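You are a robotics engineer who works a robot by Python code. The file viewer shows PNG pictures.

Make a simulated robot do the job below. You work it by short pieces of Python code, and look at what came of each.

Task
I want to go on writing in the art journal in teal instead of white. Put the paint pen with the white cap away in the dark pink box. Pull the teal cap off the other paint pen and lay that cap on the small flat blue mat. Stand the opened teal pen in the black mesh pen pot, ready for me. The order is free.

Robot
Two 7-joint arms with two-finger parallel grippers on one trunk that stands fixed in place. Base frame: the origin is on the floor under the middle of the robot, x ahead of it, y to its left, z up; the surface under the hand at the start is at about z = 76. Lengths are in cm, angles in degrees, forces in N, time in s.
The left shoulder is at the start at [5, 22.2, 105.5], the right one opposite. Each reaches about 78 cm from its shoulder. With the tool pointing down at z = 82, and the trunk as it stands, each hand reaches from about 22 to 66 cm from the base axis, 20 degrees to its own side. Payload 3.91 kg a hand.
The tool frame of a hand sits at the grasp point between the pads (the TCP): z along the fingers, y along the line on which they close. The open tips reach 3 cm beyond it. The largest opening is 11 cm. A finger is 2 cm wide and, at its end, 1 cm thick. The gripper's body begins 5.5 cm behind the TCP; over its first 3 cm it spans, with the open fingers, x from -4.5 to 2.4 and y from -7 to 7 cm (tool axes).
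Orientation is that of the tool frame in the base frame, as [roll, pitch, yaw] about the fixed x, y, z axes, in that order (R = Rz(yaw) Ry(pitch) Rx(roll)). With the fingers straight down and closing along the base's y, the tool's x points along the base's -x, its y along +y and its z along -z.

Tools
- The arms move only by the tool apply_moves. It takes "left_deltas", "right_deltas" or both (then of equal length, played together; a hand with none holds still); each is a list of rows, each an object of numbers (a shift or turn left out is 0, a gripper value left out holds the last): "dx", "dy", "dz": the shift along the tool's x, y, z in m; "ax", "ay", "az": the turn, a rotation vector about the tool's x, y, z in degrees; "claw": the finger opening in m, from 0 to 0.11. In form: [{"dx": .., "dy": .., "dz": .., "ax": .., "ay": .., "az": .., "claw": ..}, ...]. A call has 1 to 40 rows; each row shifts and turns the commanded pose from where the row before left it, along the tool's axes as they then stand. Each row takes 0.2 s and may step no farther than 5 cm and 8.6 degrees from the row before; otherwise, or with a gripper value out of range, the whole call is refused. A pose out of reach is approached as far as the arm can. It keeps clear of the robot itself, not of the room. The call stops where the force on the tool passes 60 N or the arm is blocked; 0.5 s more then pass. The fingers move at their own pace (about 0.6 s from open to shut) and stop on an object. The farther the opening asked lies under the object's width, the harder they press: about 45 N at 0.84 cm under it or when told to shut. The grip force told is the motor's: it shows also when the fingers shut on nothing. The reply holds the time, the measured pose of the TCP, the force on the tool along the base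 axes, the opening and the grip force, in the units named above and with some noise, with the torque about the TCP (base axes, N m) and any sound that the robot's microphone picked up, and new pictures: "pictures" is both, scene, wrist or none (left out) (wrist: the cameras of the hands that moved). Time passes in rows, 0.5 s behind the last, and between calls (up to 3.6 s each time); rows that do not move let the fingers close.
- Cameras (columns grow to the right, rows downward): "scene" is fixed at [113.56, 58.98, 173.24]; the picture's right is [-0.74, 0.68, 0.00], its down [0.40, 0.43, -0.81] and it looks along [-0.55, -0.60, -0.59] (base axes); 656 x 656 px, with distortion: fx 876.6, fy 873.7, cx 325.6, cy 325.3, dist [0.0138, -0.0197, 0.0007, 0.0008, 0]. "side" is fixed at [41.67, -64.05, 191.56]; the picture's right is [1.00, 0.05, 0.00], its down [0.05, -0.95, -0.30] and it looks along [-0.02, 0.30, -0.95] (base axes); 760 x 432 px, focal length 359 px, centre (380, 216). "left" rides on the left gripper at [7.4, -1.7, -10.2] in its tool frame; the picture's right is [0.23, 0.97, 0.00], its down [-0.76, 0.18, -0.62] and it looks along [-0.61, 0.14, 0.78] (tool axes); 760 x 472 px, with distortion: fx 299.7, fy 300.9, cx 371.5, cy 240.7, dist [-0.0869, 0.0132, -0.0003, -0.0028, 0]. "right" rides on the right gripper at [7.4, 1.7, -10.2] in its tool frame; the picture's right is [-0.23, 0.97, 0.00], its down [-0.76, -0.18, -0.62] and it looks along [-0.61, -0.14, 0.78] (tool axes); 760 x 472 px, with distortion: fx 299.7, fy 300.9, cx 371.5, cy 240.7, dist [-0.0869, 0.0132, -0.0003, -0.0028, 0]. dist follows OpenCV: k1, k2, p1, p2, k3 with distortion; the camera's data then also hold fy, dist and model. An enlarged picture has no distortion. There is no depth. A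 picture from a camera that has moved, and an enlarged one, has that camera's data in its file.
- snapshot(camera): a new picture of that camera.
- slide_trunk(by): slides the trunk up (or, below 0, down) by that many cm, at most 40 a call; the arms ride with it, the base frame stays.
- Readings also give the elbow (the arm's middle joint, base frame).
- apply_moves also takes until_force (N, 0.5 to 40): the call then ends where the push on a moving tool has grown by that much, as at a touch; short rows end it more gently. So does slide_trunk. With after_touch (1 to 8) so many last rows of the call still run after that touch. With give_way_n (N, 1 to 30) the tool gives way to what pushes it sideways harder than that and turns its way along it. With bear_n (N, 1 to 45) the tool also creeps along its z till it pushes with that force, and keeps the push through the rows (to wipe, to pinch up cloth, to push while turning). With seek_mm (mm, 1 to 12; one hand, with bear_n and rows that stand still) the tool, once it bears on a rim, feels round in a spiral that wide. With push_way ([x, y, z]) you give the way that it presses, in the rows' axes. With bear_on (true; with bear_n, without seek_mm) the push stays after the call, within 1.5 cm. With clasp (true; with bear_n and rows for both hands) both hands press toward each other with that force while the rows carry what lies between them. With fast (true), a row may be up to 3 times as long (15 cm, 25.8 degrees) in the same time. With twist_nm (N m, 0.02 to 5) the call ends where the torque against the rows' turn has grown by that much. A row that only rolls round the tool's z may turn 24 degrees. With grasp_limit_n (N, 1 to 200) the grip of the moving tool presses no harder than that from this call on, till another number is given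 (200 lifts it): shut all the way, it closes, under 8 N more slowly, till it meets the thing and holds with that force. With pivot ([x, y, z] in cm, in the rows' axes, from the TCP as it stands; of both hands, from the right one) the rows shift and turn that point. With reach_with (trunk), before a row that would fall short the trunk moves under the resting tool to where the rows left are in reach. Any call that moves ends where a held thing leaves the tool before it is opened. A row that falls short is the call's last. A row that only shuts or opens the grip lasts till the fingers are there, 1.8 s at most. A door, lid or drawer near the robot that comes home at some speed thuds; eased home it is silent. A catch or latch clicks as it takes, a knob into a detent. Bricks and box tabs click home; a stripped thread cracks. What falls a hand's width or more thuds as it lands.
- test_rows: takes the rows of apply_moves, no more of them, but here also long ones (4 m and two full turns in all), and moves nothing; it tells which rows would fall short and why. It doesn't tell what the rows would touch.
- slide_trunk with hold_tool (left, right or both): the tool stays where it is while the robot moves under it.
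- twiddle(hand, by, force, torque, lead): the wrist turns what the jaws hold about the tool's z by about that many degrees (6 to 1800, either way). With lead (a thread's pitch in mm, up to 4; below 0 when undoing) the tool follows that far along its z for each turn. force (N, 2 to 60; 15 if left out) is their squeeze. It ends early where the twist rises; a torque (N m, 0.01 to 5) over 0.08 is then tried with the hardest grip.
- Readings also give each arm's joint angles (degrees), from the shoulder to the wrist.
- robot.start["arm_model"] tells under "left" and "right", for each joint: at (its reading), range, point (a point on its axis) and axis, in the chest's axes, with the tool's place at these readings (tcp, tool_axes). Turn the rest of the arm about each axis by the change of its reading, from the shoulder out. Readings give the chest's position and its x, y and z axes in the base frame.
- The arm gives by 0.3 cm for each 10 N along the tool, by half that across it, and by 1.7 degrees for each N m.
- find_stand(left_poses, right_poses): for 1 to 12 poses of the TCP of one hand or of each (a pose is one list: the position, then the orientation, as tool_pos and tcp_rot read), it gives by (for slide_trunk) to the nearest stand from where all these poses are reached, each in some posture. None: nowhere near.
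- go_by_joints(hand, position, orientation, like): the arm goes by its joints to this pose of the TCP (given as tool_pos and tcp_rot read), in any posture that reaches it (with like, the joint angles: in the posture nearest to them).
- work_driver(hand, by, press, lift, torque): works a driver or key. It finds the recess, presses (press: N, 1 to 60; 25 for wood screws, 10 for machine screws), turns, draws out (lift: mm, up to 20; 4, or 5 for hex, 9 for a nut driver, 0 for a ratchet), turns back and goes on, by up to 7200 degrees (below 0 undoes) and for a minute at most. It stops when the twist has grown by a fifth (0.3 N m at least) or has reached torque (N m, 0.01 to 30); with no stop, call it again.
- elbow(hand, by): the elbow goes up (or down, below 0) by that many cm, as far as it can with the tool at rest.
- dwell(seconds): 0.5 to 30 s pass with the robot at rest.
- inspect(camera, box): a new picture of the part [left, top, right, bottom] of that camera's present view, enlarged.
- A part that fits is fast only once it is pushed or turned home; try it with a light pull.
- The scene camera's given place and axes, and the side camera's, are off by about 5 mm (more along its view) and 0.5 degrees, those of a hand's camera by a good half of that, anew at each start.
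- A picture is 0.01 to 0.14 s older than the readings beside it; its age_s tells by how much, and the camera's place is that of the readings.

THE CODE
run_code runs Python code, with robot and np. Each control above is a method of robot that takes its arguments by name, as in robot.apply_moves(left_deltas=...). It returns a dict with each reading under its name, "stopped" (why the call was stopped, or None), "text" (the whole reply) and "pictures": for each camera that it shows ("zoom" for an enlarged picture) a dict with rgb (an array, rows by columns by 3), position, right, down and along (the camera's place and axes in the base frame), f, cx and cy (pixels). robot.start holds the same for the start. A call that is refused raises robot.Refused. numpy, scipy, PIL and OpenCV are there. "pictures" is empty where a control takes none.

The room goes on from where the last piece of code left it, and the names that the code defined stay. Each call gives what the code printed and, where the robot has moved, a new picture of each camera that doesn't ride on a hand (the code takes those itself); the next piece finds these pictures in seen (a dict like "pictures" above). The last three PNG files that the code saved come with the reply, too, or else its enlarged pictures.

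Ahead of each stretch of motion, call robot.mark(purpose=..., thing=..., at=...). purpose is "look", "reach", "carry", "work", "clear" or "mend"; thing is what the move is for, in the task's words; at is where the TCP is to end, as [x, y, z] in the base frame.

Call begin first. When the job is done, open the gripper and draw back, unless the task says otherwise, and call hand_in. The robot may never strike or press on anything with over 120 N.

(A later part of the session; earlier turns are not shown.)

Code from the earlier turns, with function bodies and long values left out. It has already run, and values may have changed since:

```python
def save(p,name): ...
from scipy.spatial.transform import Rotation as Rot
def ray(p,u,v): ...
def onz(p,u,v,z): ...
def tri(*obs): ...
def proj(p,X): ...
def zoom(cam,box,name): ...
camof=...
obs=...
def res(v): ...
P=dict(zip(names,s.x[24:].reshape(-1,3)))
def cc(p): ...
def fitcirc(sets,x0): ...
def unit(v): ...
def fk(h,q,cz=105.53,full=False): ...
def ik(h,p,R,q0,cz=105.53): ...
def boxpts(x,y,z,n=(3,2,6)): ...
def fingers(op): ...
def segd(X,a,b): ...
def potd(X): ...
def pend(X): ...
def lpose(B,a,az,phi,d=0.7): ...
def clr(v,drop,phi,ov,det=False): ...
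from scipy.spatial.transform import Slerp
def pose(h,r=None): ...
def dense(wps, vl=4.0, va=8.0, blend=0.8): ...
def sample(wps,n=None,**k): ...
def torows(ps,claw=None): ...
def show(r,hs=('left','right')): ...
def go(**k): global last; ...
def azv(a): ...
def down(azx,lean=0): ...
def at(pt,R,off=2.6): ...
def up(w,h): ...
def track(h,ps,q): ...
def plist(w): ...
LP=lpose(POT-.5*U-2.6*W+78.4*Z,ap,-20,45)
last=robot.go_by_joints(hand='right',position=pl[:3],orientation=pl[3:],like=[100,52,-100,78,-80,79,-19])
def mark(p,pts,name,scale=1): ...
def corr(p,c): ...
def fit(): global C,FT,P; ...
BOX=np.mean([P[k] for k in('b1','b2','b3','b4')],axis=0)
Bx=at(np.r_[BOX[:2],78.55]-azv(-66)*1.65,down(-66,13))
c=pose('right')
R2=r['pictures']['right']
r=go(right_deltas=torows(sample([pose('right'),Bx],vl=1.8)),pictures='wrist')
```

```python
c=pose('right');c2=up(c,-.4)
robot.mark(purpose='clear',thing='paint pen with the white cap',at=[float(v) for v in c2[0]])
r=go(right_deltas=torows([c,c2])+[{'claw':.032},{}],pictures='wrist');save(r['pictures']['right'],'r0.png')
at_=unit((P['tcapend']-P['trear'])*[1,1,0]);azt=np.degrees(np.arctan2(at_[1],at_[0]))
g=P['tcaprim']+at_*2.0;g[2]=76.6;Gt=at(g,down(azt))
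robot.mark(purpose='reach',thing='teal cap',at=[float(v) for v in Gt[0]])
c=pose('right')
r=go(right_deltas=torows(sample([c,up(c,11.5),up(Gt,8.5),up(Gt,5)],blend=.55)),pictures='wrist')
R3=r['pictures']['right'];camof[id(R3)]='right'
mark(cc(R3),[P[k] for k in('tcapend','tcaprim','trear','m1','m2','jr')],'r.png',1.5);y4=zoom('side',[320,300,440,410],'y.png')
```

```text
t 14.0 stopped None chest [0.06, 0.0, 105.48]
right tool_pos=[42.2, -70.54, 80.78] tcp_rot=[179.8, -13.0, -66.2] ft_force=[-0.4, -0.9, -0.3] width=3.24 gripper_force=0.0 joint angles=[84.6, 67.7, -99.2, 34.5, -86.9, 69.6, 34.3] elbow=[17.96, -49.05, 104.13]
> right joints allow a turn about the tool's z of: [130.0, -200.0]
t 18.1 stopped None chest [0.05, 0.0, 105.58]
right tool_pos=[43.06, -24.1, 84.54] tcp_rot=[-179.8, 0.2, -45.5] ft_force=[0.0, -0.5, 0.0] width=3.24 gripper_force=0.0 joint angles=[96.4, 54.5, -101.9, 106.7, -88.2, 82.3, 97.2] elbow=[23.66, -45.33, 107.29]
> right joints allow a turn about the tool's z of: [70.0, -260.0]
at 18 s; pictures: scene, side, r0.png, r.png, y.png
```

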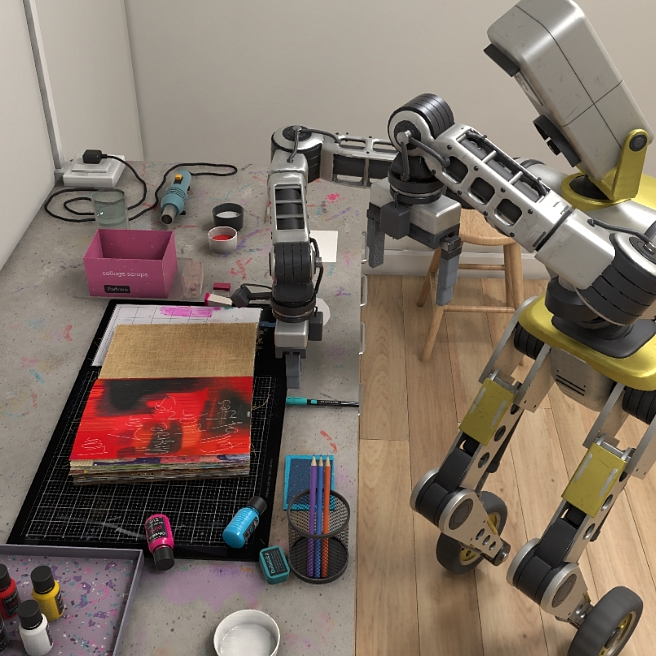

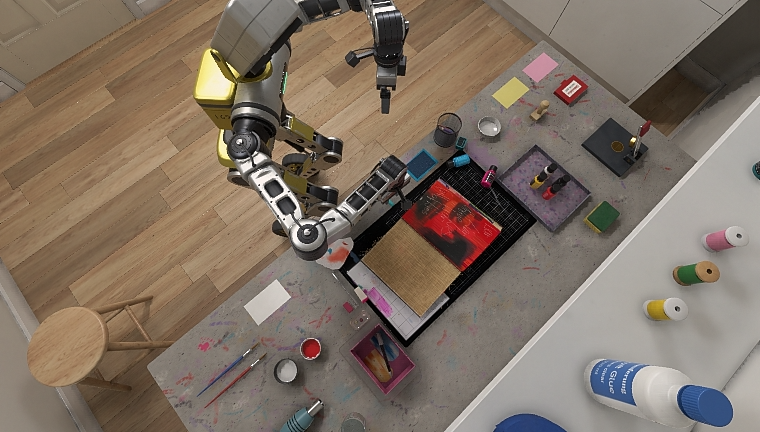

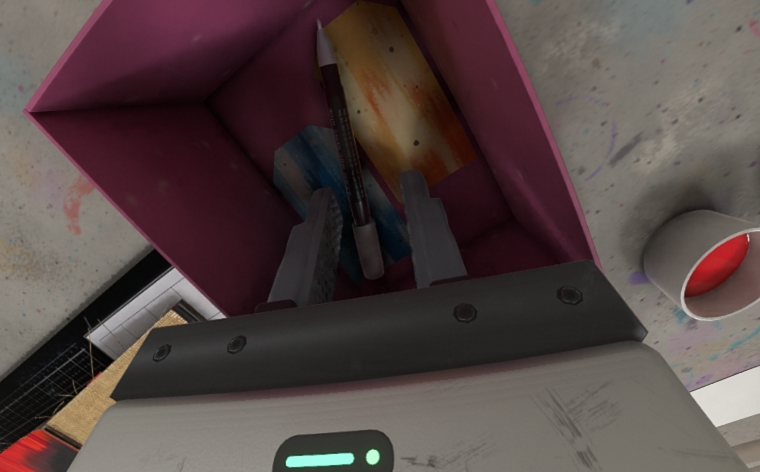

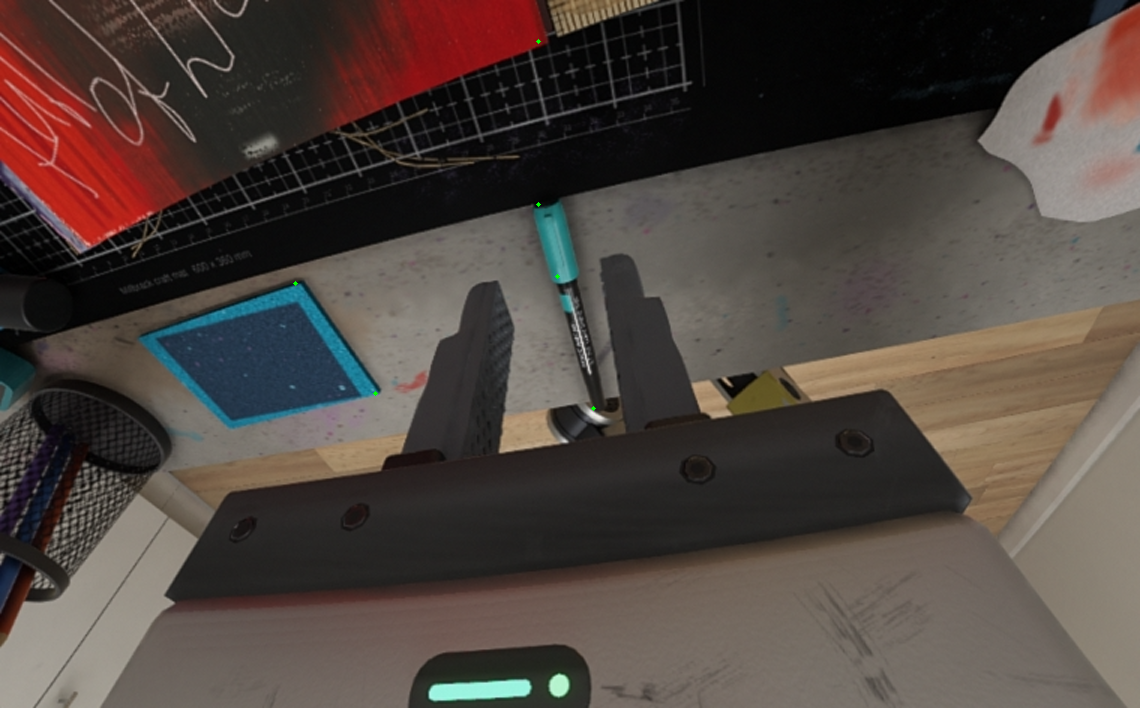

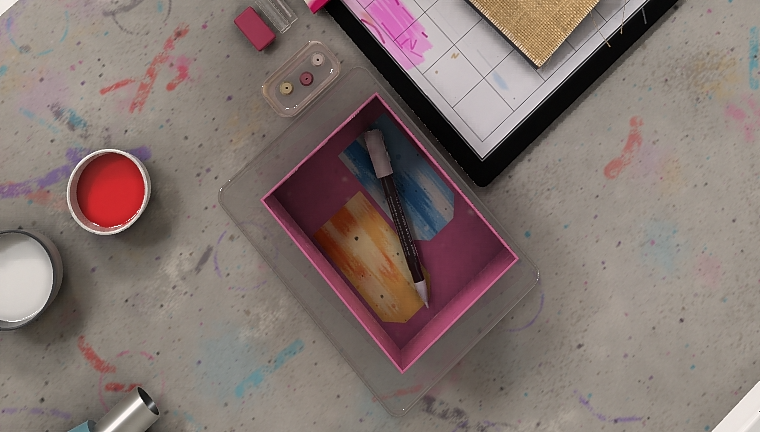

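```python
def s15(u,v):return ((u+.5)/1.5-.5,(v+.5)/1.5-.5)
y5=zoom('right',[290,115,470,285],'y5.png');camof[id(y5)]='right'
y6=zoom('scene',[250,320,370,440],'y6.png');camof[id(y6)]='scene'
obs['m1']+=[(R3,*s15(302,283))];obs['m2']+=[(R3,*s15(381,393))];obs['m3']+=[(R3,*s15(140,339))];obs['m4']+=[(R3,*s15(229,428))];obs['jr']+=[(R3,*s15(549,43))]
obs['b1']+=[(R2,*s15(310,148))];obs['b3']+=[(R2,*s15(761,320))]
obs['tcapend']+=[(R3,*s15(547,207))];obs['tcaprim']+=[(R3,*s15(566,277))];obs['trear']+=[(R3,*s15(598,409))]
fit()
pR,RR=pose('right');tips=[pR+RR@[x,y,3] for x in(1,-1) for y in(1.7,-1.7)]
mark(cc(y5),tips+[P[k] for k in('tcapend','tcaprim','trear')],'y5.png');mark(cc(y6),[pR+RR@[x,-2.7,3] for x in(1,-1)]+[P[k] for k in('tcapend','tcaprim','trear')],'y6.png')
```

```text
[[-0.3   0.74  0.13 -0.22  0.48 -0.54]
 [ 0.03  0.12  0.17 -0.27  0.   -0.1 ]
 [ 0.02  0.13 -0.11  0.19 -0.03  0.4 ]
 [ 0.23 -0.27 -0.   -0.17  0.01  0.1 ]] [0.99 5.59 2.95] 3.8469475180773145 0.7076519931977789
tcapend [ 44.07 -24.99  76.62]
tcaprim [ 41.68 -22.58  76.57]
trear [ 35.62 -16.43  76.46]
wcapend [ 50.69 -34.53  81.24]
wtip [ 60.32 -25.41  80.73]
wcaprim [ 53.12 -32.28  81.05]
m1 [ 52.09 -15.71  76.22]
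m2 [ 46.62 -10.79  76.22]
m3 [59.39 -7.66 76.14]
m4 [53.93 -2.73 76.12]
b1 [ 52.03 -73.92  84.74]
b2 [ 41.49 -63.32  84.89]
b3 [ 33.78 -71.04  84.91]
b4 [ 44.3 -81.6  84.8]
jr [ 46.83 -30.08  80.13]
pen_or [56.59 -1.43 90.12]
pen_pu [57.93 -2.73 90.14]
at 18 s; pictures: y5.png, y6.png
```

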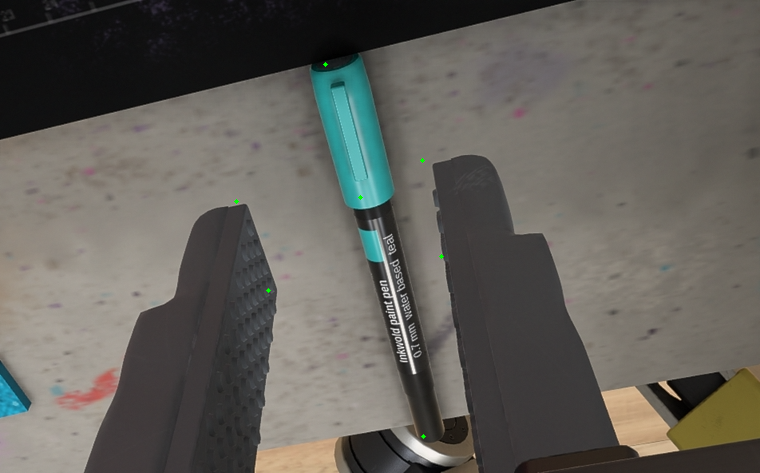

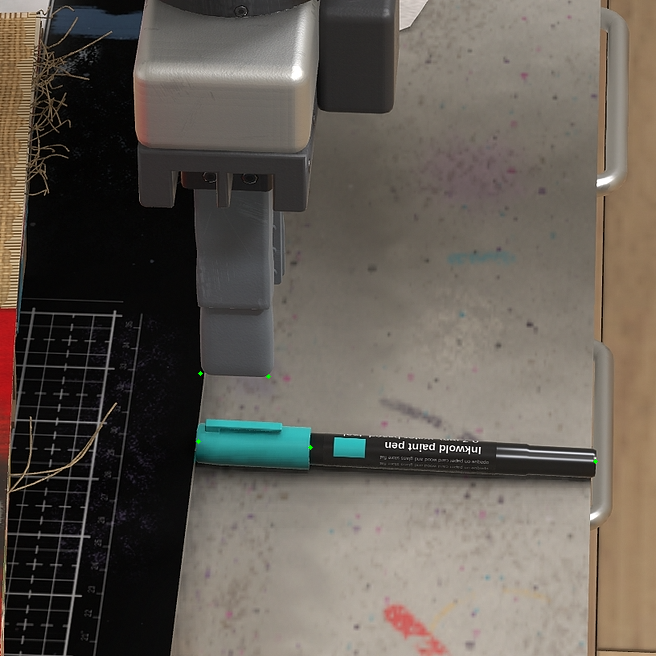

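```python
at_=unit((P['tcapend']-P['trear'])*[1,1,0]);azt=np.degrees(np.arctan2(at_[1],at_[0]))
g=P['tcaprim']+at_*2.0;g[2]=76.55;Gt=at(g,down(azt));print(Gt[0],azt)
def mpose(h,n=4):
    # mean of a few readings taken with still pictures
    rs=[robot.snapshot(camera='side') for _ in range(n)]
    rs=[r for r in rs if h+'_tool_pos' in r]+[last]
    ps=[pose(h,r) for r in rs]
    return np.mean([p[0] for p in ps],axis=0),Rot.from_matrix([p[1] for p in ps]).mean().as_matrix(),len(rs),np.std([p[0] for p in ps],axis=0)
m=mpose('right');print(m[0],m[2:],fk('right',last['right_joint angles'])[0])
robot.mark(purpose='reach',thing='teal cap',at=[float(v) for v in Gt[0]])
r=go(right_deltas=torows(sample([m[:2],Gt],vl=1.4)),pictures='wrist')
y=zoom('scene',[250,340,370,440],'y.png')
```

```text
[ 43.09 -24.    79.15] -45.340928983534916
[ 43.06 -24.1   84.54] (1, array([0., 0., 0.])) [ 43.15 -24.04  84.55]
t 19.7 stopped None chest [0.06, 0.0, 105.58]
right tool_pos=[43.13, -23.8, 79.15] tcp_rot=[-179.8, 0.1, -44.9] ft_force=[0.3, 0.6, 0.2] width=3.24 gripper_force=0.1 joint angles=[90.0, 53.0, -104.1, 104.9, -93.6, 76.2, 97.2] elbow=[24.31, -44.65, 105.07]
> right joints allow a turn about the tool's z of: [70.0, -270.0]
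at 20 s; pictures: scene, side, y.png
```

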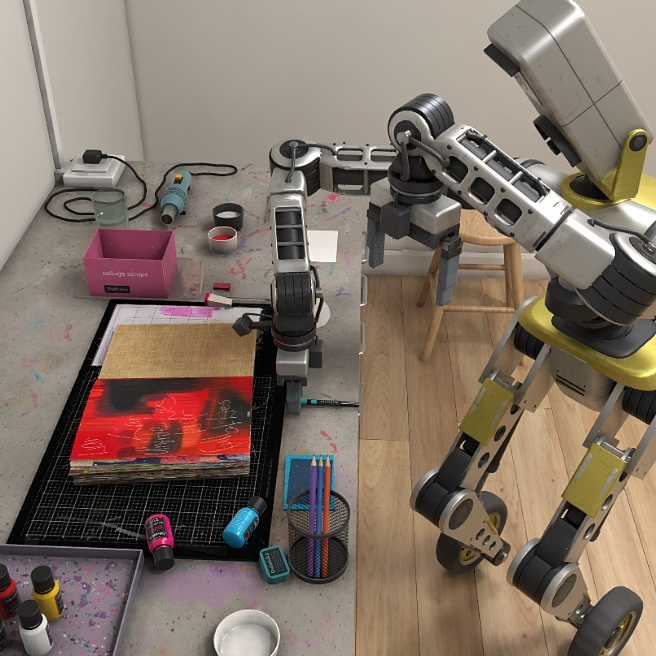

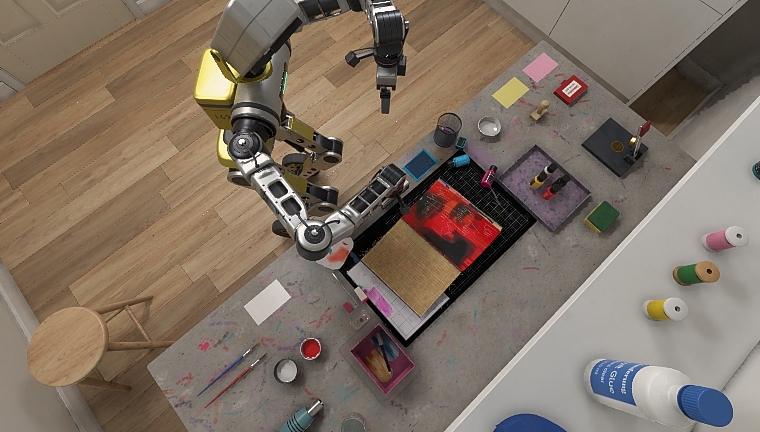

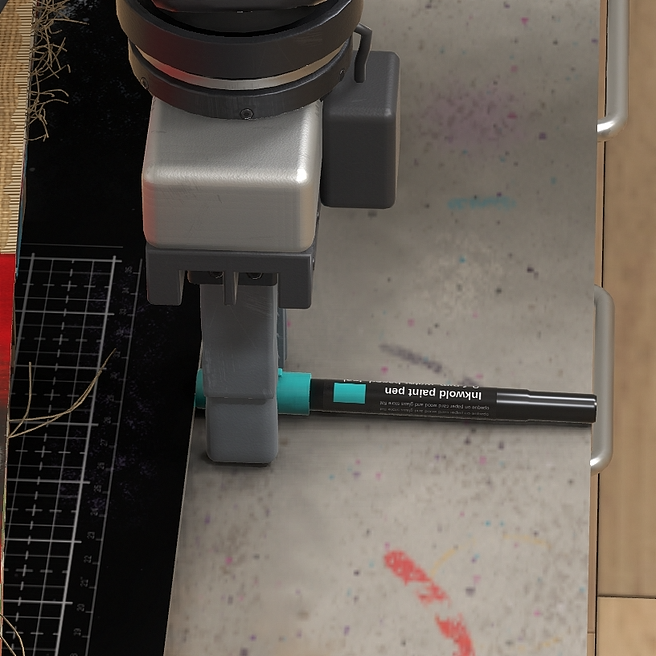

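```python
from scipy.spatial import cKDTree
def dbox(x,y,z,s=.35):return boxpts(x,y,z,[max(2,int(abs(a[1]-a[0])/s)+1) for a in(x,y,z)])
def handpts(h,op):
    o=[]
    for s in(1,-1):o+=[dbox((-1,1),(s*op/2,s*(op/2+1.1)),(.5,3),.2),dbox((-1.1,1.1),(s*op/2,s*(op/2+1.6)),(-5.5,.5))]
    cy=1.9 if h=='right' else -1.9
    o+=[dbox((-2.4,2.4),(-6.2,6.2),(-10.5,-5.5),.6),dbox((-4.5,-2.4),(-1.8,1.8),(-10.5,-5.5),.5),dbox((-4,4),(-4,4),(-23,-10.5),1),dbox((6.5,10.5),(cy-1.8,cy+1.8),(-13.7,-9.5),.8)]
    return np.vstack(o)
HR=handpts('right',1.2);HL=handpts('left',1.0);HLo=handpts('left',3.6)
capR=dbox((-1.9,1.5),(-.68,.68),(1.85,3.2),.2);penR=dbox((-10.5,-1.9),(-.53,.53),(2.05,3.1),.2)
def tf(w,X):return X@w[1].T+w[0]
def gap(A,B):return cKDTree(A).query(B)[0].min()
def meet(rim,azr,dl,psi,phi=45):
    R=down(azr,90-dl);a=R[:,0];RH=at(rim+a*1.9,R,2.55)
    h=Rot.from_rotvec(a*np.radians(psi)).apply(-R[:,2]);ph=np.radians(phi)
    z=-a*np.cos(ph)+h*np.sin(ph);x=-a*np.sin(ph)-h*np.cos(ph)
    LH=at(rim-a*(.45+.4/np.tan(ph)+1/np.sin(ph)),np.c_[x,np.cross(z,x),z],2.35)
    return RH,LH,a,h
for rim,azr,dl,psi in[((46,-6,98),65,30,30),((46,-6,98),60,28,40),((47,-6,98),75,25,25),((48,-6,97),55,30,45)]:
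    RH,LH,a,h=meet(np.array(rim,float),azr,dl,psi)
    print(rim,azr,dl,psi,'zL',LH[1][:,2],'gaps',[round(gap(tf((RH[0]+a*s,RH[1]),HR),tf(LH,HL)),2) for s in(0,2,4,5,6)],'open',round(gap(tf(RH,HR),tf(LH,HLo)),2),'cap',[round(gap(tf((RH[0]+a*s,RH[1]),capR),tf(LH,HL)),2) for s in(0,2,4,5,6)])
    print('  R',track('right',sample([pose('right'),up(Gt,8),RH]),np.array(last['right_joint angles'])))
    q,e=track('left',sample([pose('left'),LH]),np.array(last['left_joint angles']));print('  L',q,e,fk('left',q,full=True)[2][3],track('left',sample([LH,up(LP,13),LP]),q))
```

```text
(46, -6, 98) 65 30 30 zL [-0.05 -0.95 -0.31] gaps [np.float64(0.3), np.float64(1.68), np.float64(1.13), np.float64(1.13), np.float64(1.21)] open 0.6 cap [np.float64(0.16), np.float64(1.3), np.float64(1.47), np.float64(1.47), np.float64(1.47)]
  R (array([ 92.54,  56.89, -83.16, 117.49, -78.96,  37.49,  -6.47]), np.float64(0.0008752575894837285))
  L [ 57.4   24.94 -49.79  94.59 107.19 -57.75 -29.53] 0.0006996758430845477 [29.02 33.39 91.73] (array([ 66.44,  22.04, -67.06,  80.64,  48.26, -53.38,  43.23]), np.float64(0.0006028781523572923))
(46, -6, 98) 60 28 40 zL [-0.01 -0.93 -0.37] gaps [np.float64(0.17), np.float64(1.54), np.float64(0.96), np.float64(0.96), np.float64(1.05)] open 0.6 cap [np.float64(0.2), np.float64(1.32), np.float64(1.44), np.float64(1.44), np.float64(1.44)]
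  R (array([ 95.93,  58.28, -88.06, 121.39, -89.3 ,  32.49,   6.33]), np.float64(0.0009437244153812051))
  L [ 60.29  26.55 -52.56  97.16 103.37 -56.58 -19.34] 0.0006449926434189921 [29.4  34.1  93.04] (array([ 67.24,  22.35, -68.32,  80.64,  48.8 , -52.76,  43.91]), np.float64(0.0005497044590064648))
(47, -6, 98) 75 25 25 zL [ 0.06 -0.93 -0.37] gaps [np.float64(0.37), np.float64(1.76), np.float64(1.24), np.float64(1.24), np.float64(1.32)] open 0.58 cap [np.float64(0.14), np.float64(1.31), np.float64(1.5), np.float64(1.5), np.float64(1.5)]
  R (array([ 82.13,  55.11, -73.81, 108.96, -60.51,  41.54, -33.53]), np.float64(0.0010193945559832083))
  L [ 61.62  27.74 -54.88  97.84 100.66 -52.16 -23.13] 0.000738364492979455 [29.45 34.63 93.66] (array([ 67.55,  22.46, -68.82,  80.64,  49.01, -52.52,  44.17]), np.float64(0.0006350741621631008))
(48, -6, 97) 55 30 45 zL [-0.04 -0.93 -0.36] gaps [np.float64(0.08), np.float64(1.48), np.float64(0.86), np.float64(0.86), np.float64(0.96)] open 0.58 cap [np.float64(0.19), np.float64(1.34), np.float64(1.45), np.float64(1.45), np.float64(1.45)]
  R (array([ 97.59,  55.24, -90.99, 119.28, -98.06,  33.61,  16.67]), np.float64(0.0007804400885126403))
  L [ 59.9   23.62 -51.25  89.95 106.11 -59.91 -23.11] 0.0006453516738736772 [29.81 32.72 92.62] (array([ 67.16,  22.32, -68.21,  80.64,  48.75, -52.82,  43.85]), np.float64(0.0005815598484494867))
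at 20 s; pictures: none, as the robot has not moved
```

```python
r=go(right_deltas=[{'dy':0.001,'claw':0.0},{},{}],grasp_limit_n=40,pictures='wrist');save(r['pictures']['right'],'r.png')
RIM=np.array([47,-6,98.]);RH,LH,a,h=meet(RIM,75,25,20)
LPRE=(LH[0]-LH[1][:,2]*3.5-h*1.5,LH[1])
c=pose('right');cl=pose('left')
pr=sample([c,up(c,6),RH],blend=.6);n=len(pr)-1
mid=(np.array([44,7,108.]),Slerp([0,1],Rot.from_matrix([cl[1],LH[1]]))(.45).as_matrix())
pl=sample([cl,mid,LPRE],n=n,blend=2)
for i,(w,v) in enumerate(zip(pr,pl)):
    X=tf(w,np.vstack([HR,capR,penR]));print(i,w[0],v[0],round(gap(X,tf(v,handpts('left',11 if i<3 else 3.6))),1),round(tf(w,penR)[:,2].min(),1),round(pend(X).min(),1))
rowsR=torows(pr);rowsL=torows(pl,{0:3.4})
print(robot.test_rows(right_deltas=rowsR,left_deltas=rowsL)['text'])
```

```text
t 20.8 stopped None chest [0.06, 0.0, 105.58]
right tool_pos=[43.16, -23.93, 79.3] tcp_rot=[-179.8, 0.1, -44.9] ft_force=[-0.4, 0.8, -0.4] width=1.11 gripper_force=37.3 joint angles=[90.0, 53.2, -104.2, 105.0, -93.6, 76.2, 97.2] elbow=[24.44, -45.04, 104.89]
> right joints allow a turn about the tool's z of: [70.0, -270.0]
0 [ 43.16 -23.93  79.3 ] [ 40.19  -4.06 111.71] 10.2 76.2 19.1
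1 [ 43.16 -23.92  80.74] [ 40.36  -3.56 111.54] 9.7 77.6 19.1
2 [ 43.18 -23.81  83.7 ] [ 40.76  -2.43 111.15] 9.3 80.6 19.1
3 [ 43.31 -23.23  85.79] [ 41.21  -1.12 110.7 ] 13.5 82.4 19.0
4 [ 43.5  -22.3   86.83] [ 41.66   0.15 110.24] 14.6 82.9 18.7
5 [ 43.71 -21.32  87.75] [ 42.11   1.37 109.76] 15.8 83.3 18.3
6 [ 43.91 -20.35  88.67] [ 42.55   2.48 109.25] 15.9 83.6 18.2
7 [ 44.11 -19.38  89.59] [ 42.97   3.43 108.69] 16.0 83.9 18.3
8 [ 44.32 -18.4   90.5 ] [ 43.37   4.16 108.07] 16.0 84.2 17.5
9 [ 44.52 -17.43  91.42] [ 43.74   4.64 107.37] 15.5 84.5 16.5
10 [ 44.73 -16.45  92.33] [ 44.08   4.83 106.6 ] 14.5 84.8 15.6
11 [ 44.93 -15.48  93.25] [ 44.4    4.77 105.75] 13.3 85.2 14.8
12 [ 45.13 -14.51  94.17] [ 44.7    4.48 104.83] 12.2 85.5 14.0
13 [ 45.34 -13.53  95.08] [ 44.97   4.02 103.86] 11.3 85.9 13.5
14 [ 45.54 -12.56  96.  ] [ 45.24   3.45 102.86] 10.5 86.4 13.0
15 [ 45.75 -11.58  96.92] [ 45.5    2.82 101.84] 9.1 86.9 12.6
16 [ 45.95 -10.61  97.83] [ 45.76   2.15 100.81] 6.7 87.5 12.4
17 [46.15 -9.64 98.75] [46.02  1.46 99.78] 4.5 88.2 12.2
18 [46.36 -8.66 99.67] [46.27  0.76 98.74] 2.8 88.9 12.0
19 [ 46.53  -7.83 100.45] [46.49  0.17 97.85] 2.1 89.6 11.9
20 [ 46.61  -7.46 100.8 ] [46.59 -0.1  97.46] 1.9 90.0 11.6
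every row is in reach
at 21 s; pictures: scene, side, r.png
```

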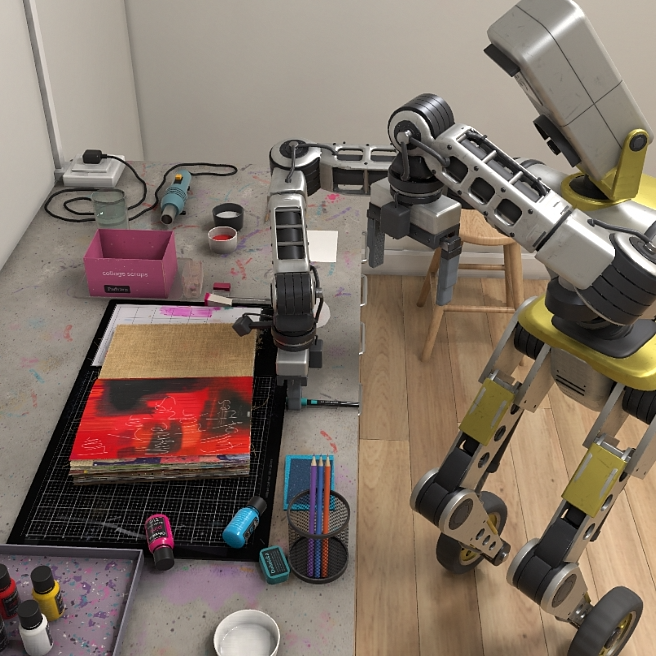

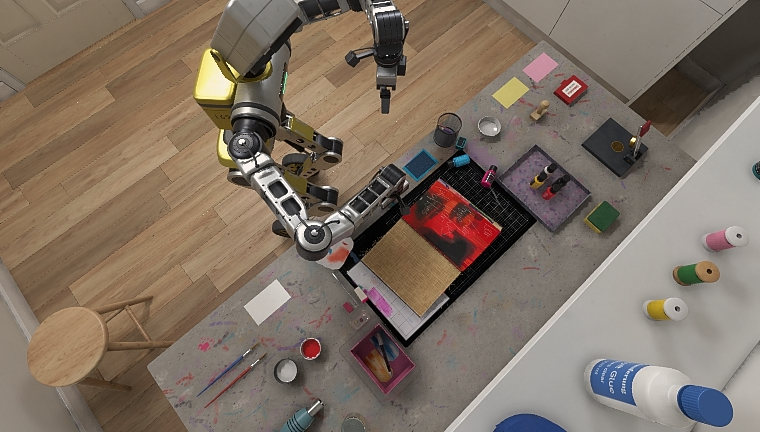

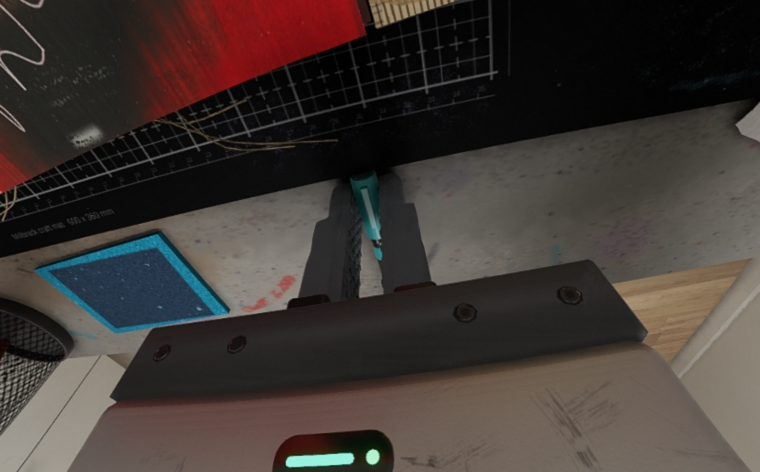

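```python
t=robot.test_rows(right_deltas=rowsR+[{},{'dx':.05}],left_deltas=rowsL+torows([LPRE,LH])+[{}])['text'];print(t)
if 'every row' in t:
    robot.mark(purpose='carry',thing='teal paint pen',at=[float(v) for v in RH[0]])
    r=go(right_deltas=rowsR,left_deltas=rowsL,pictures='wrist')
    L1=r['pictures']['left'];R4=r['pictures']['right'];camof[id(L1)]='left';camof[id(R4)]='right'
    w=pose('right');kp=tf(w,np.array([[1.5,0,2.58],[-1.9,0,2.58],[-10.5,0,2.7]]))
    mark(cc(L1),kp,'l.png',1.5);save(R4,'r.png')
    u,v=proj(robot.start['pictures']['scene'],RIM);y7=zoom('scene',[int(u-70),int(v-70),int(u+70),int(v+70)],'y.png');camof[id(y7)]='scene';mark(cc(y7),kp,'y.png')
```

```text
every row is in reach
t 25.2 stopped None chest [0.05, -0.03, 105.45]
left tool_pos=[46.47, 0.17, 97.46] tcp_rot=[-157.8, 67.2, 113.7] ft_force=[-0.1, -1.1, 0.1] width=3.38 gripper_force=0.1 joint angles=[61.4, 33.8, -52.0, 96.8, 112.0, -57.9, -35.2] elbow=[27.94, 37.35, 94.43]
right tool_pos=[46.69, -7.37, 100.58] tcp_rot=[-179.4, -64.8, 74.6] ft_force=[-0.1, 0.1, 0.2] width=1.11 gripper_force=36.9 joint angles=[84.7, 55.0, -77.1, 108.6, -58.5, 40.5, -34.6] elbow=[23.44, -45.43, 104.04]
> left joints allow a turn about the tool's z of: [140.0, -240.0]
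> right joints allow a turn about the tool's z of: [270.0, -140.0]
at 25 s; pictures: scene, side, l.png, r.png, y.png
```

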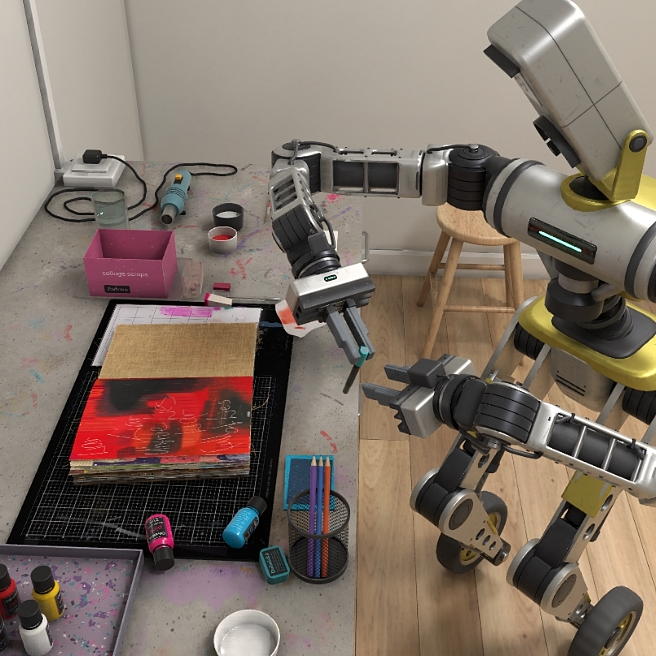

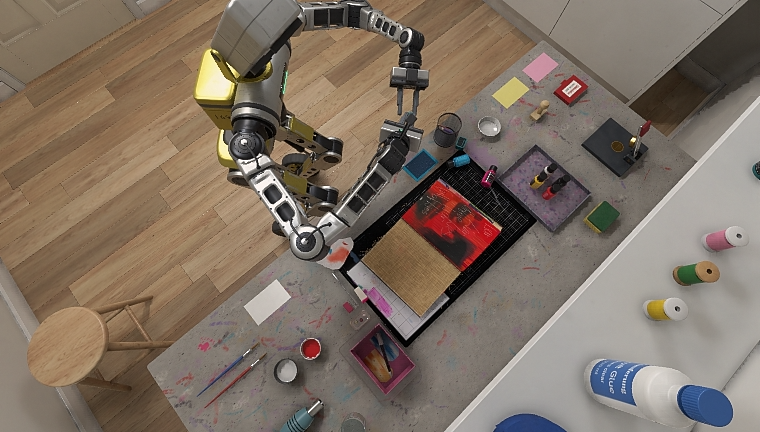

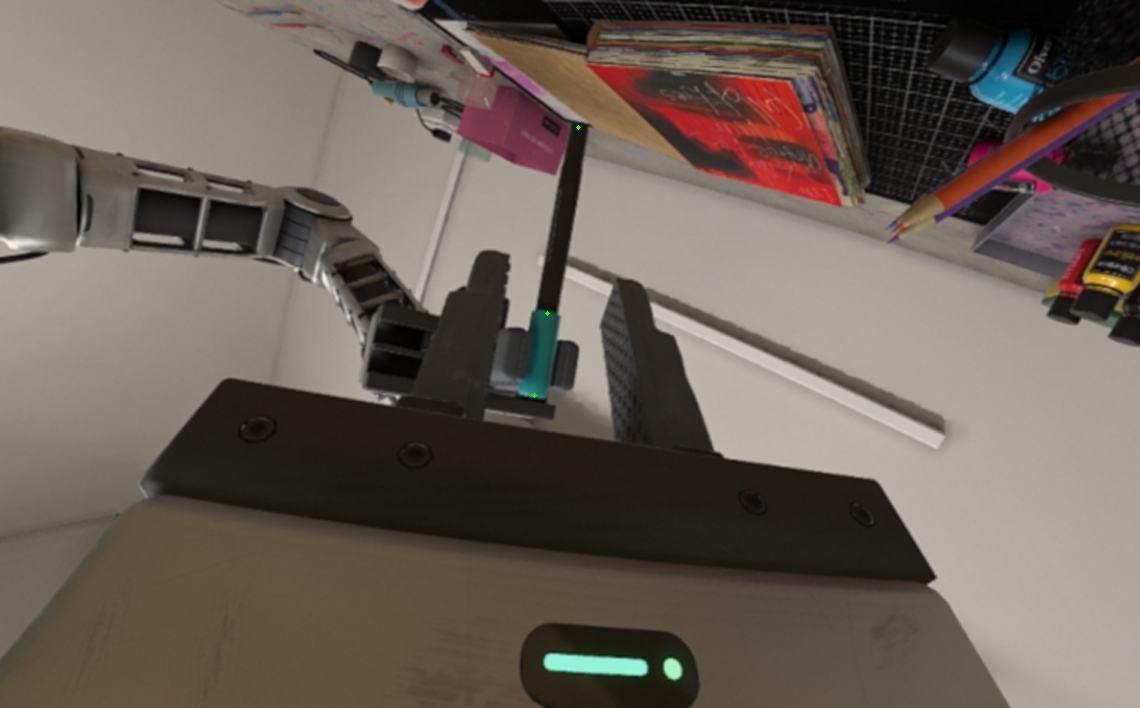

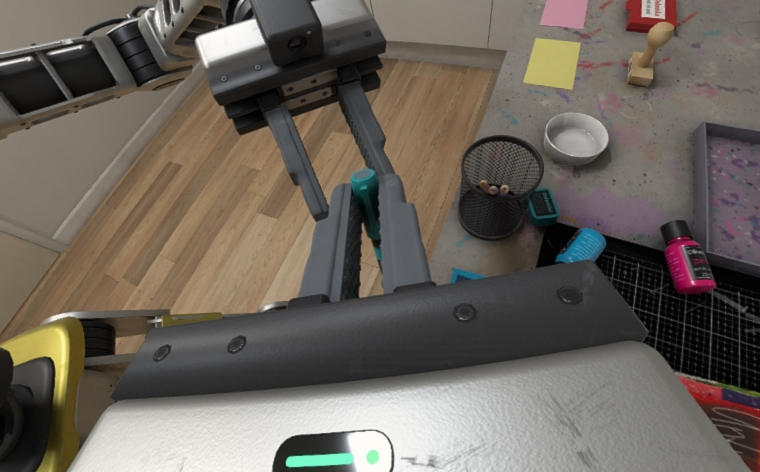

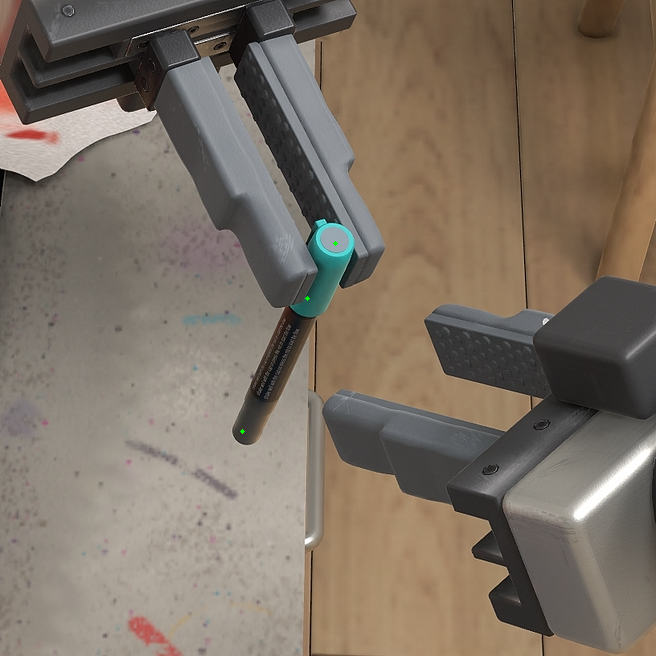

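```python
top,e1=tri((cc(y7),334,240),(cc(L1),*s15(532,394)),(cc(R4),363,175))
rear,e2=tri((cc(y7),246,433),(cc(L1),*s15(579,125)))
print(top,e1,rear,e2,kp,np.linalg.norm(top-rear))
top=(top+kp[0])/2;rear=(rear+kp[2])/2
a=unit(top-rear);rim=top-a*3.45;print(a,pose('right')[1][:,0])
h=unit(h-a*(h@a));z=unit(h-a);x=unit(-a-h)
LH=at(rim-a*2.3,np.c_[x,np.cross(z,x),z],2.35)
robot.mark(purpose='reach',thing='teal paint pen barrel',at=[float(v) for v in LH[0]])
r=go(left_deltas=torows(sample([pose('left'),LH],vl=1.3)),pictures='wrist')
L2=r['pictures']['left'];camof[id(L2)]='left'
mark(cc(L2),[top,rim,rear],'l.png',1.5);y8=zoom('scene',[315,320,425,430],'y.png');y9=zoom('side',[365,85,440,150],'y9.png')
```

```text
[ 47.43  -4.53 100.89] [0.02 0.07 0.07] [46.09 -9.2  89.88] [0.04 0.04] [[ 47.45  -4.5  100.84]
 [ 47.07  -5.89  97.76]
 [ 46.12  -9.32  89.93]] 12.029056604605687
[0.11 0.39 0.91] [0.11 0.41 0.9 ]
t 26.7 stopped None chest [0.04, -0.03, 105.5]
left tool_pos=[46.88, -4.91, 96.38] tcp_rot=[-159.4, 66.2, 112.1] ft_force=[-0.2, 0.5, -0.2] width=3.38 gripper_force=0.1 joint angles=[63.8, 27.0, -56.9, 93.5, 107.0, -54.3, -32.3] elbow=[29.91, 34.05, 94.47]
> left joints allow a turn about the tool's z of: [140.0, -230.0]
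at 27 s; pictures: scene, side, l.png, y.png, y9.png
```

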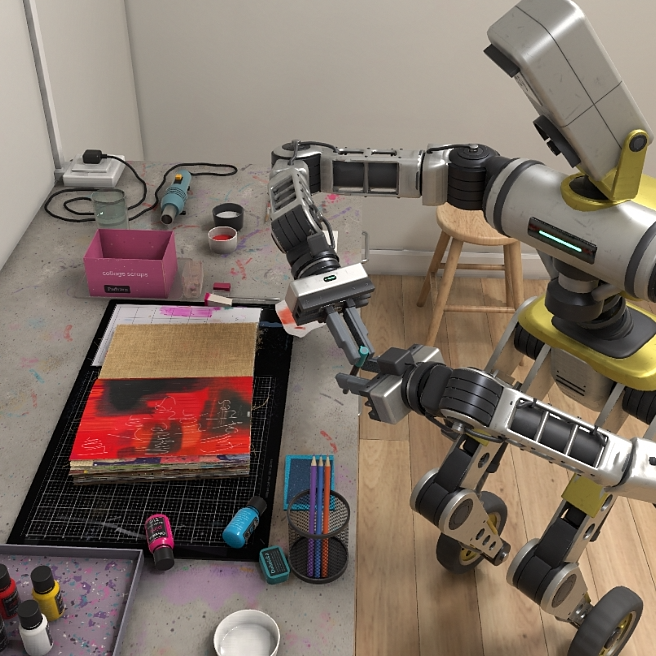

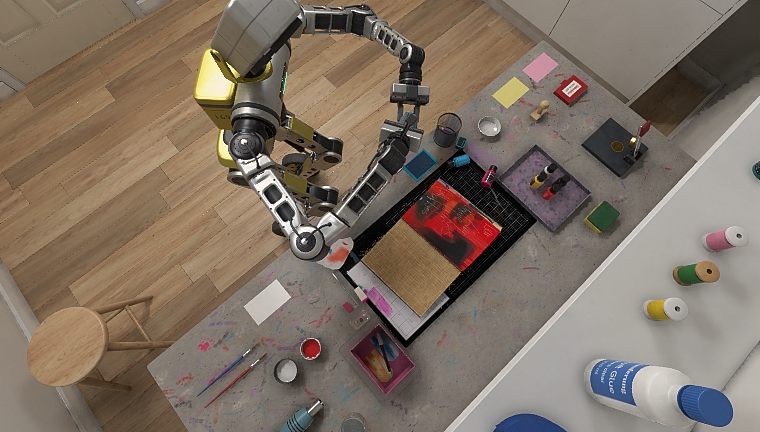

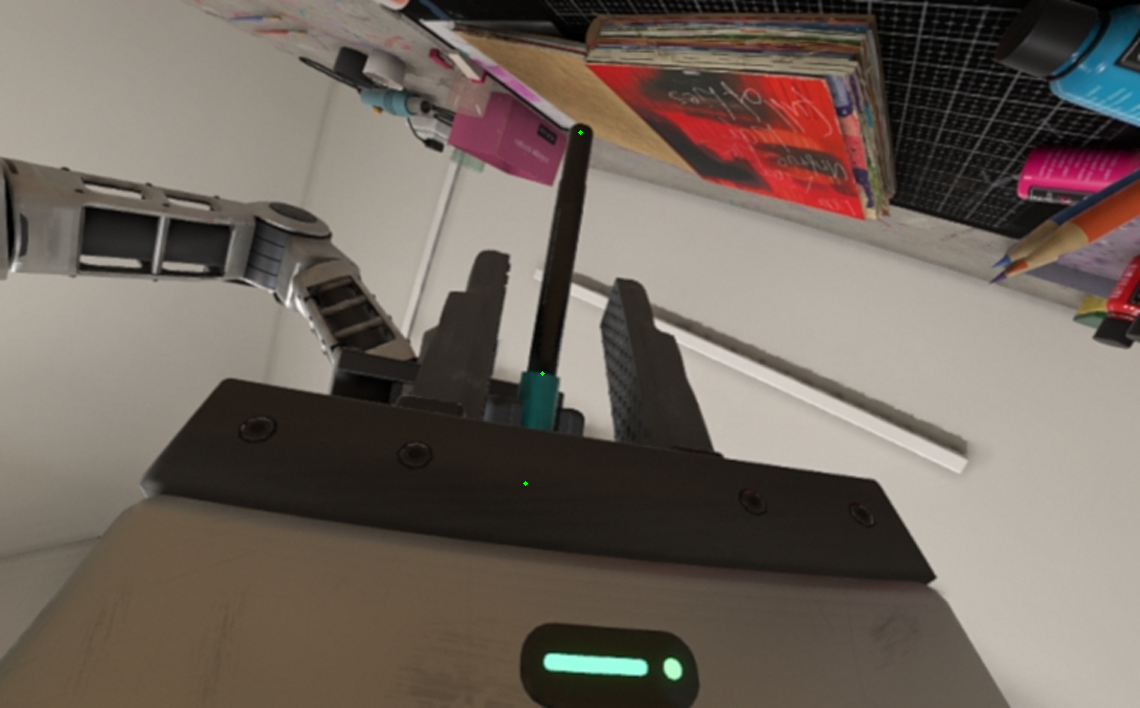

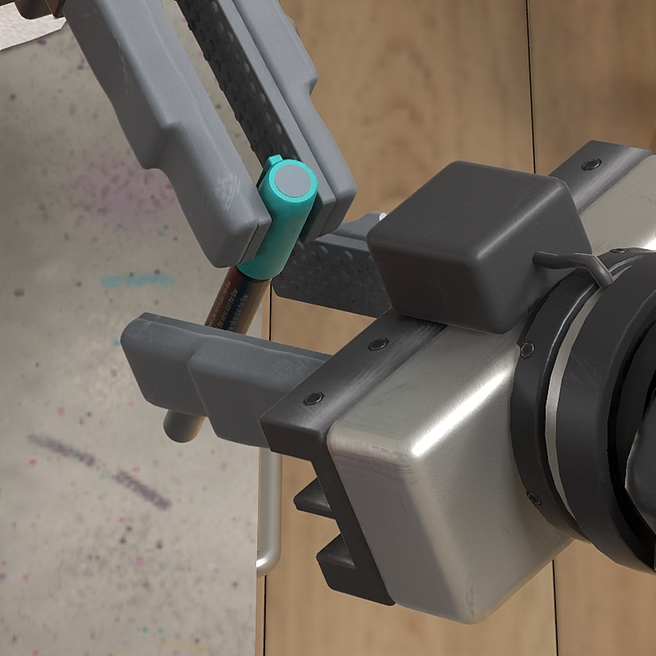

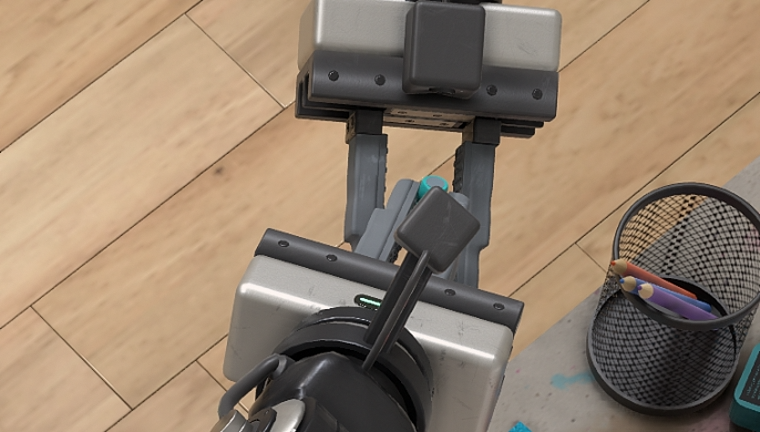

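```python
wl=pose('left');print([(wl[1].T@(X-wl[0])) for X in(top,rim,rim-a*2.3,rear)],gap(tf(pose('right'),HR),tf(wl,HL)))
r=go(left_deltas=[{'claw':0.0},{},{}],grasp_limit_n=40,pictures='wrist');show(r,['right'])
L2=r['pictures']['left'];camof[id(L2)]='left'
mark(cc(L2),[top,rim,rear],'l.png',1.5);y8=zoom('scene',[315,320,425,430],'y.png')
```

```text
[array([-4.04, -0.06, -2.06]), array([-1.61, -0.06,  0.39]), array([ 0.01, -0.07,  2.02]), array([ 4.42, -0.08,  6.47])] 0.52544413098056
t 28.7 stopped None chest [0.04, -0.03, 105.5]
left tool_pos=[46.82, -4.9, 96.4] tcp_rot=[-159.4, 66.4, 112.0] ft_force=[-3.2, 0.2, 0.7] width=0.81 gripper_force=36.1 joint angles=[63.5, 27.0, -56.7, 93.6, 107.1, -54.3, -32.5] elbow=[29.99, 34.25, 94.15]
> left joints allow a turn about the tool's z of: [140.0, -230.0]
t 28.7 stopped None chest [0.04, -0.03, 105.5]
right tool_pos=[46.7, -7.41, 100.56] tcp_rot=[179.8, -65.0, 74.9] ft_force=[4.1, 0.0, -0.8] width=1.11 gripper_force=36.8 joint angles=[84.7, 55.2, -77.2, 108.9, -59.1, 40.0, -34.3] elbow=[23.37, -45.43, 103.99]
> left joints allow a turn about the tool's z of: [140.0, -230.0]
at 29 s; pictures: scene, side, l.png, y.png
```

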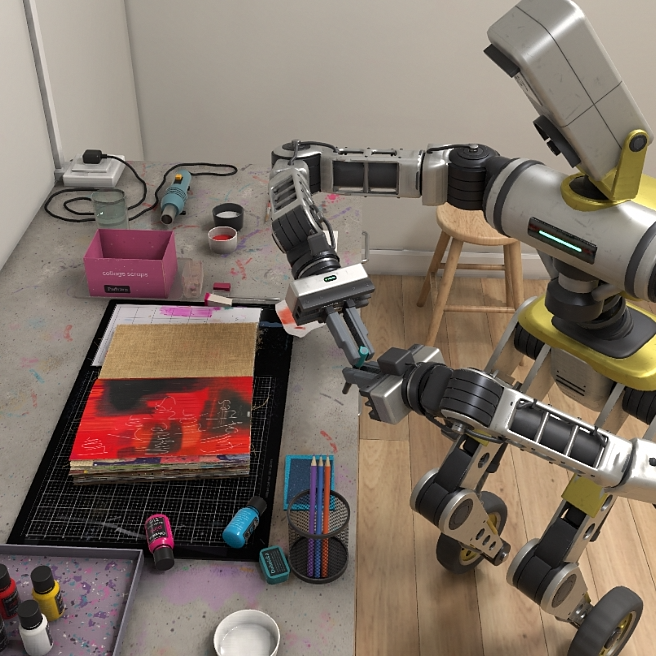

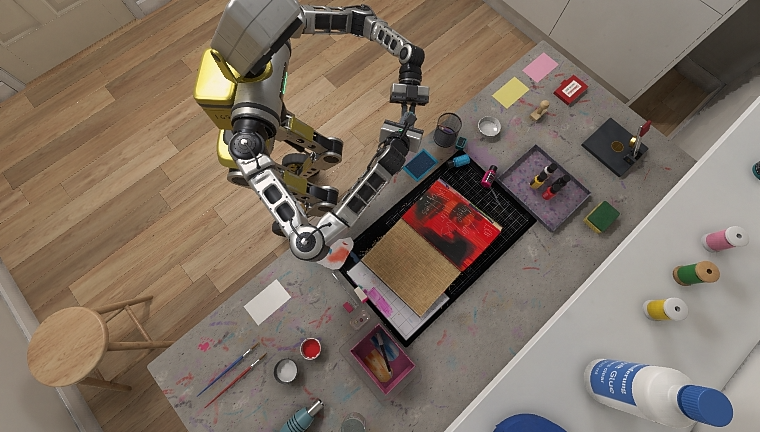

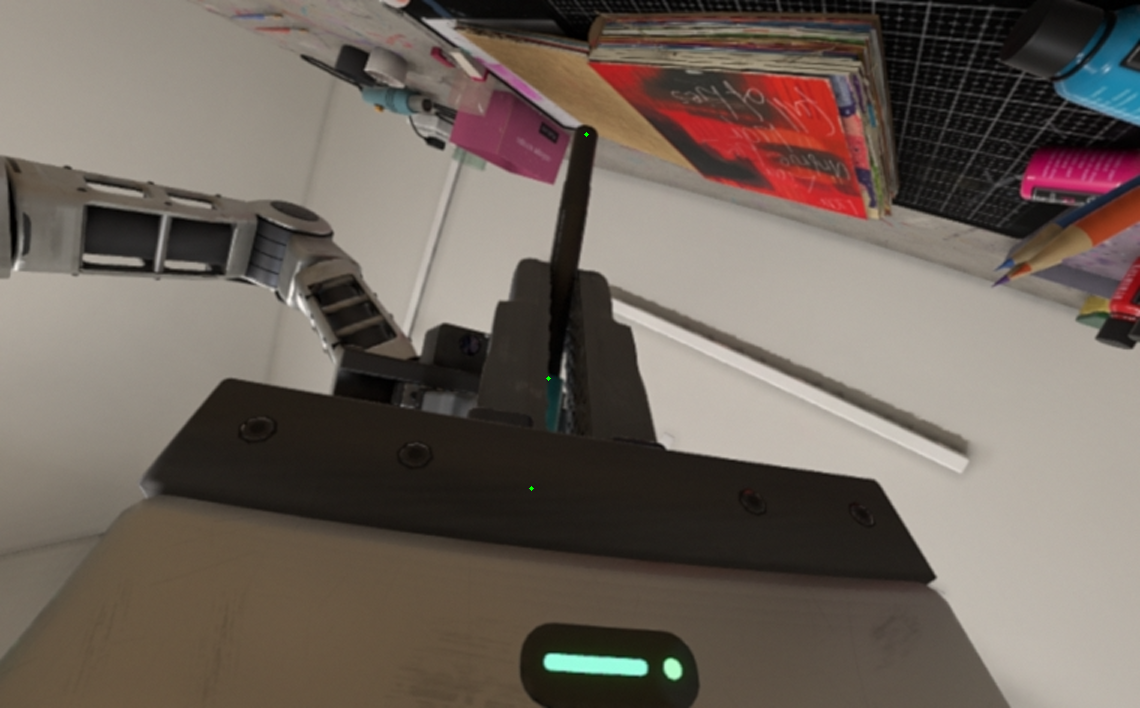

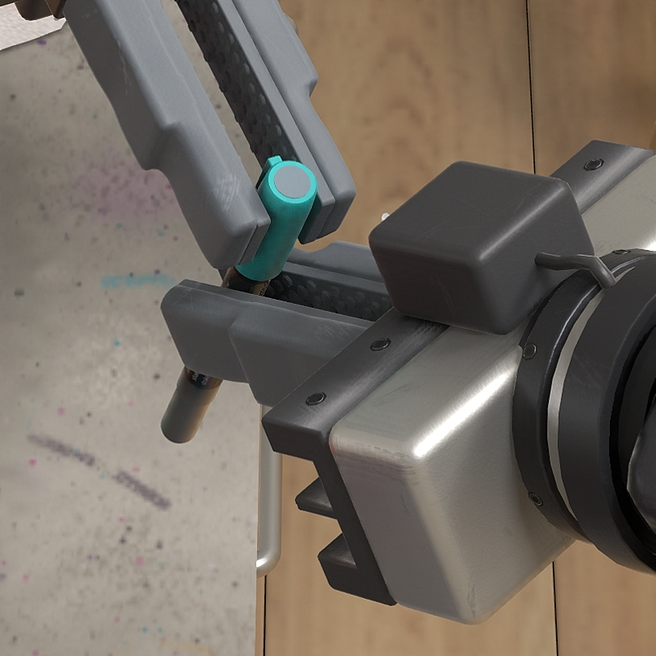

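```python
c=pose('right');ss=[0,.2,.45,.75,1.1,1.5,2.0,2.7,3.5,4.3,4.8]
ps=[(c[0]+a*s+np.array([.1,0,0])*min(1,s/.45),c[1]) for s in ss]
robot.mark(purpose='work',thing='teal cap',at=[float(v) for v in ps[-1][0]])
r=go(right_deltas=torows(ps),pictures='wrist');show(r,['left']);save(r['pictures']['right'],'r.png')
L3=robot.snapshot(camera='left')['pictures']['left'];camof[id(L3)]='left';mark(cc(L3),[rim,rear],'l.png',1.5)
y8=zoom('scene',[315,300,425,410],'y.png');camof[id(y8)]='scene'
```

```text
t 31.2 stopped None chest [0.04, -0.03, 105.5]
right tool_pos=[47.26, -5.38, 105.1] tcp_rot=[-179.8, -65.0, 74.7] ft_force=[0.0, 0.5, 0.1] width=1.11 gripper_force=37.7 joint angles=[90.6, 50.6, -76.1, 105.7, -59.7, 43.2, -28.0] elbow=[25.26, -44.02, 106.28]
> right joints allow a turn about the tool's z of: [270.0, -150.0]
> heard: pop
t 31.2 stopped None chest [0.04, -0.03, 105.5]
left tool_pos=[47.11, -4.78, 96.37] tcp_rot=[-159.4, 66.2, 112.3] ft_force=[0.2, 0.8, 0.2] width=0.81 gripper_force=36.3 joint angles=[63.6, 26.9, -56.7, 93.5, 106.9, -54.3, -32.3] elbow=[29.99, 34.25, 94.15]
> right joints allow a turn about the tool's z of: [270.0, -150.0]
> heard: pop
at 31 s; pictures: scene, side, r.png, l.png, y.png
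```

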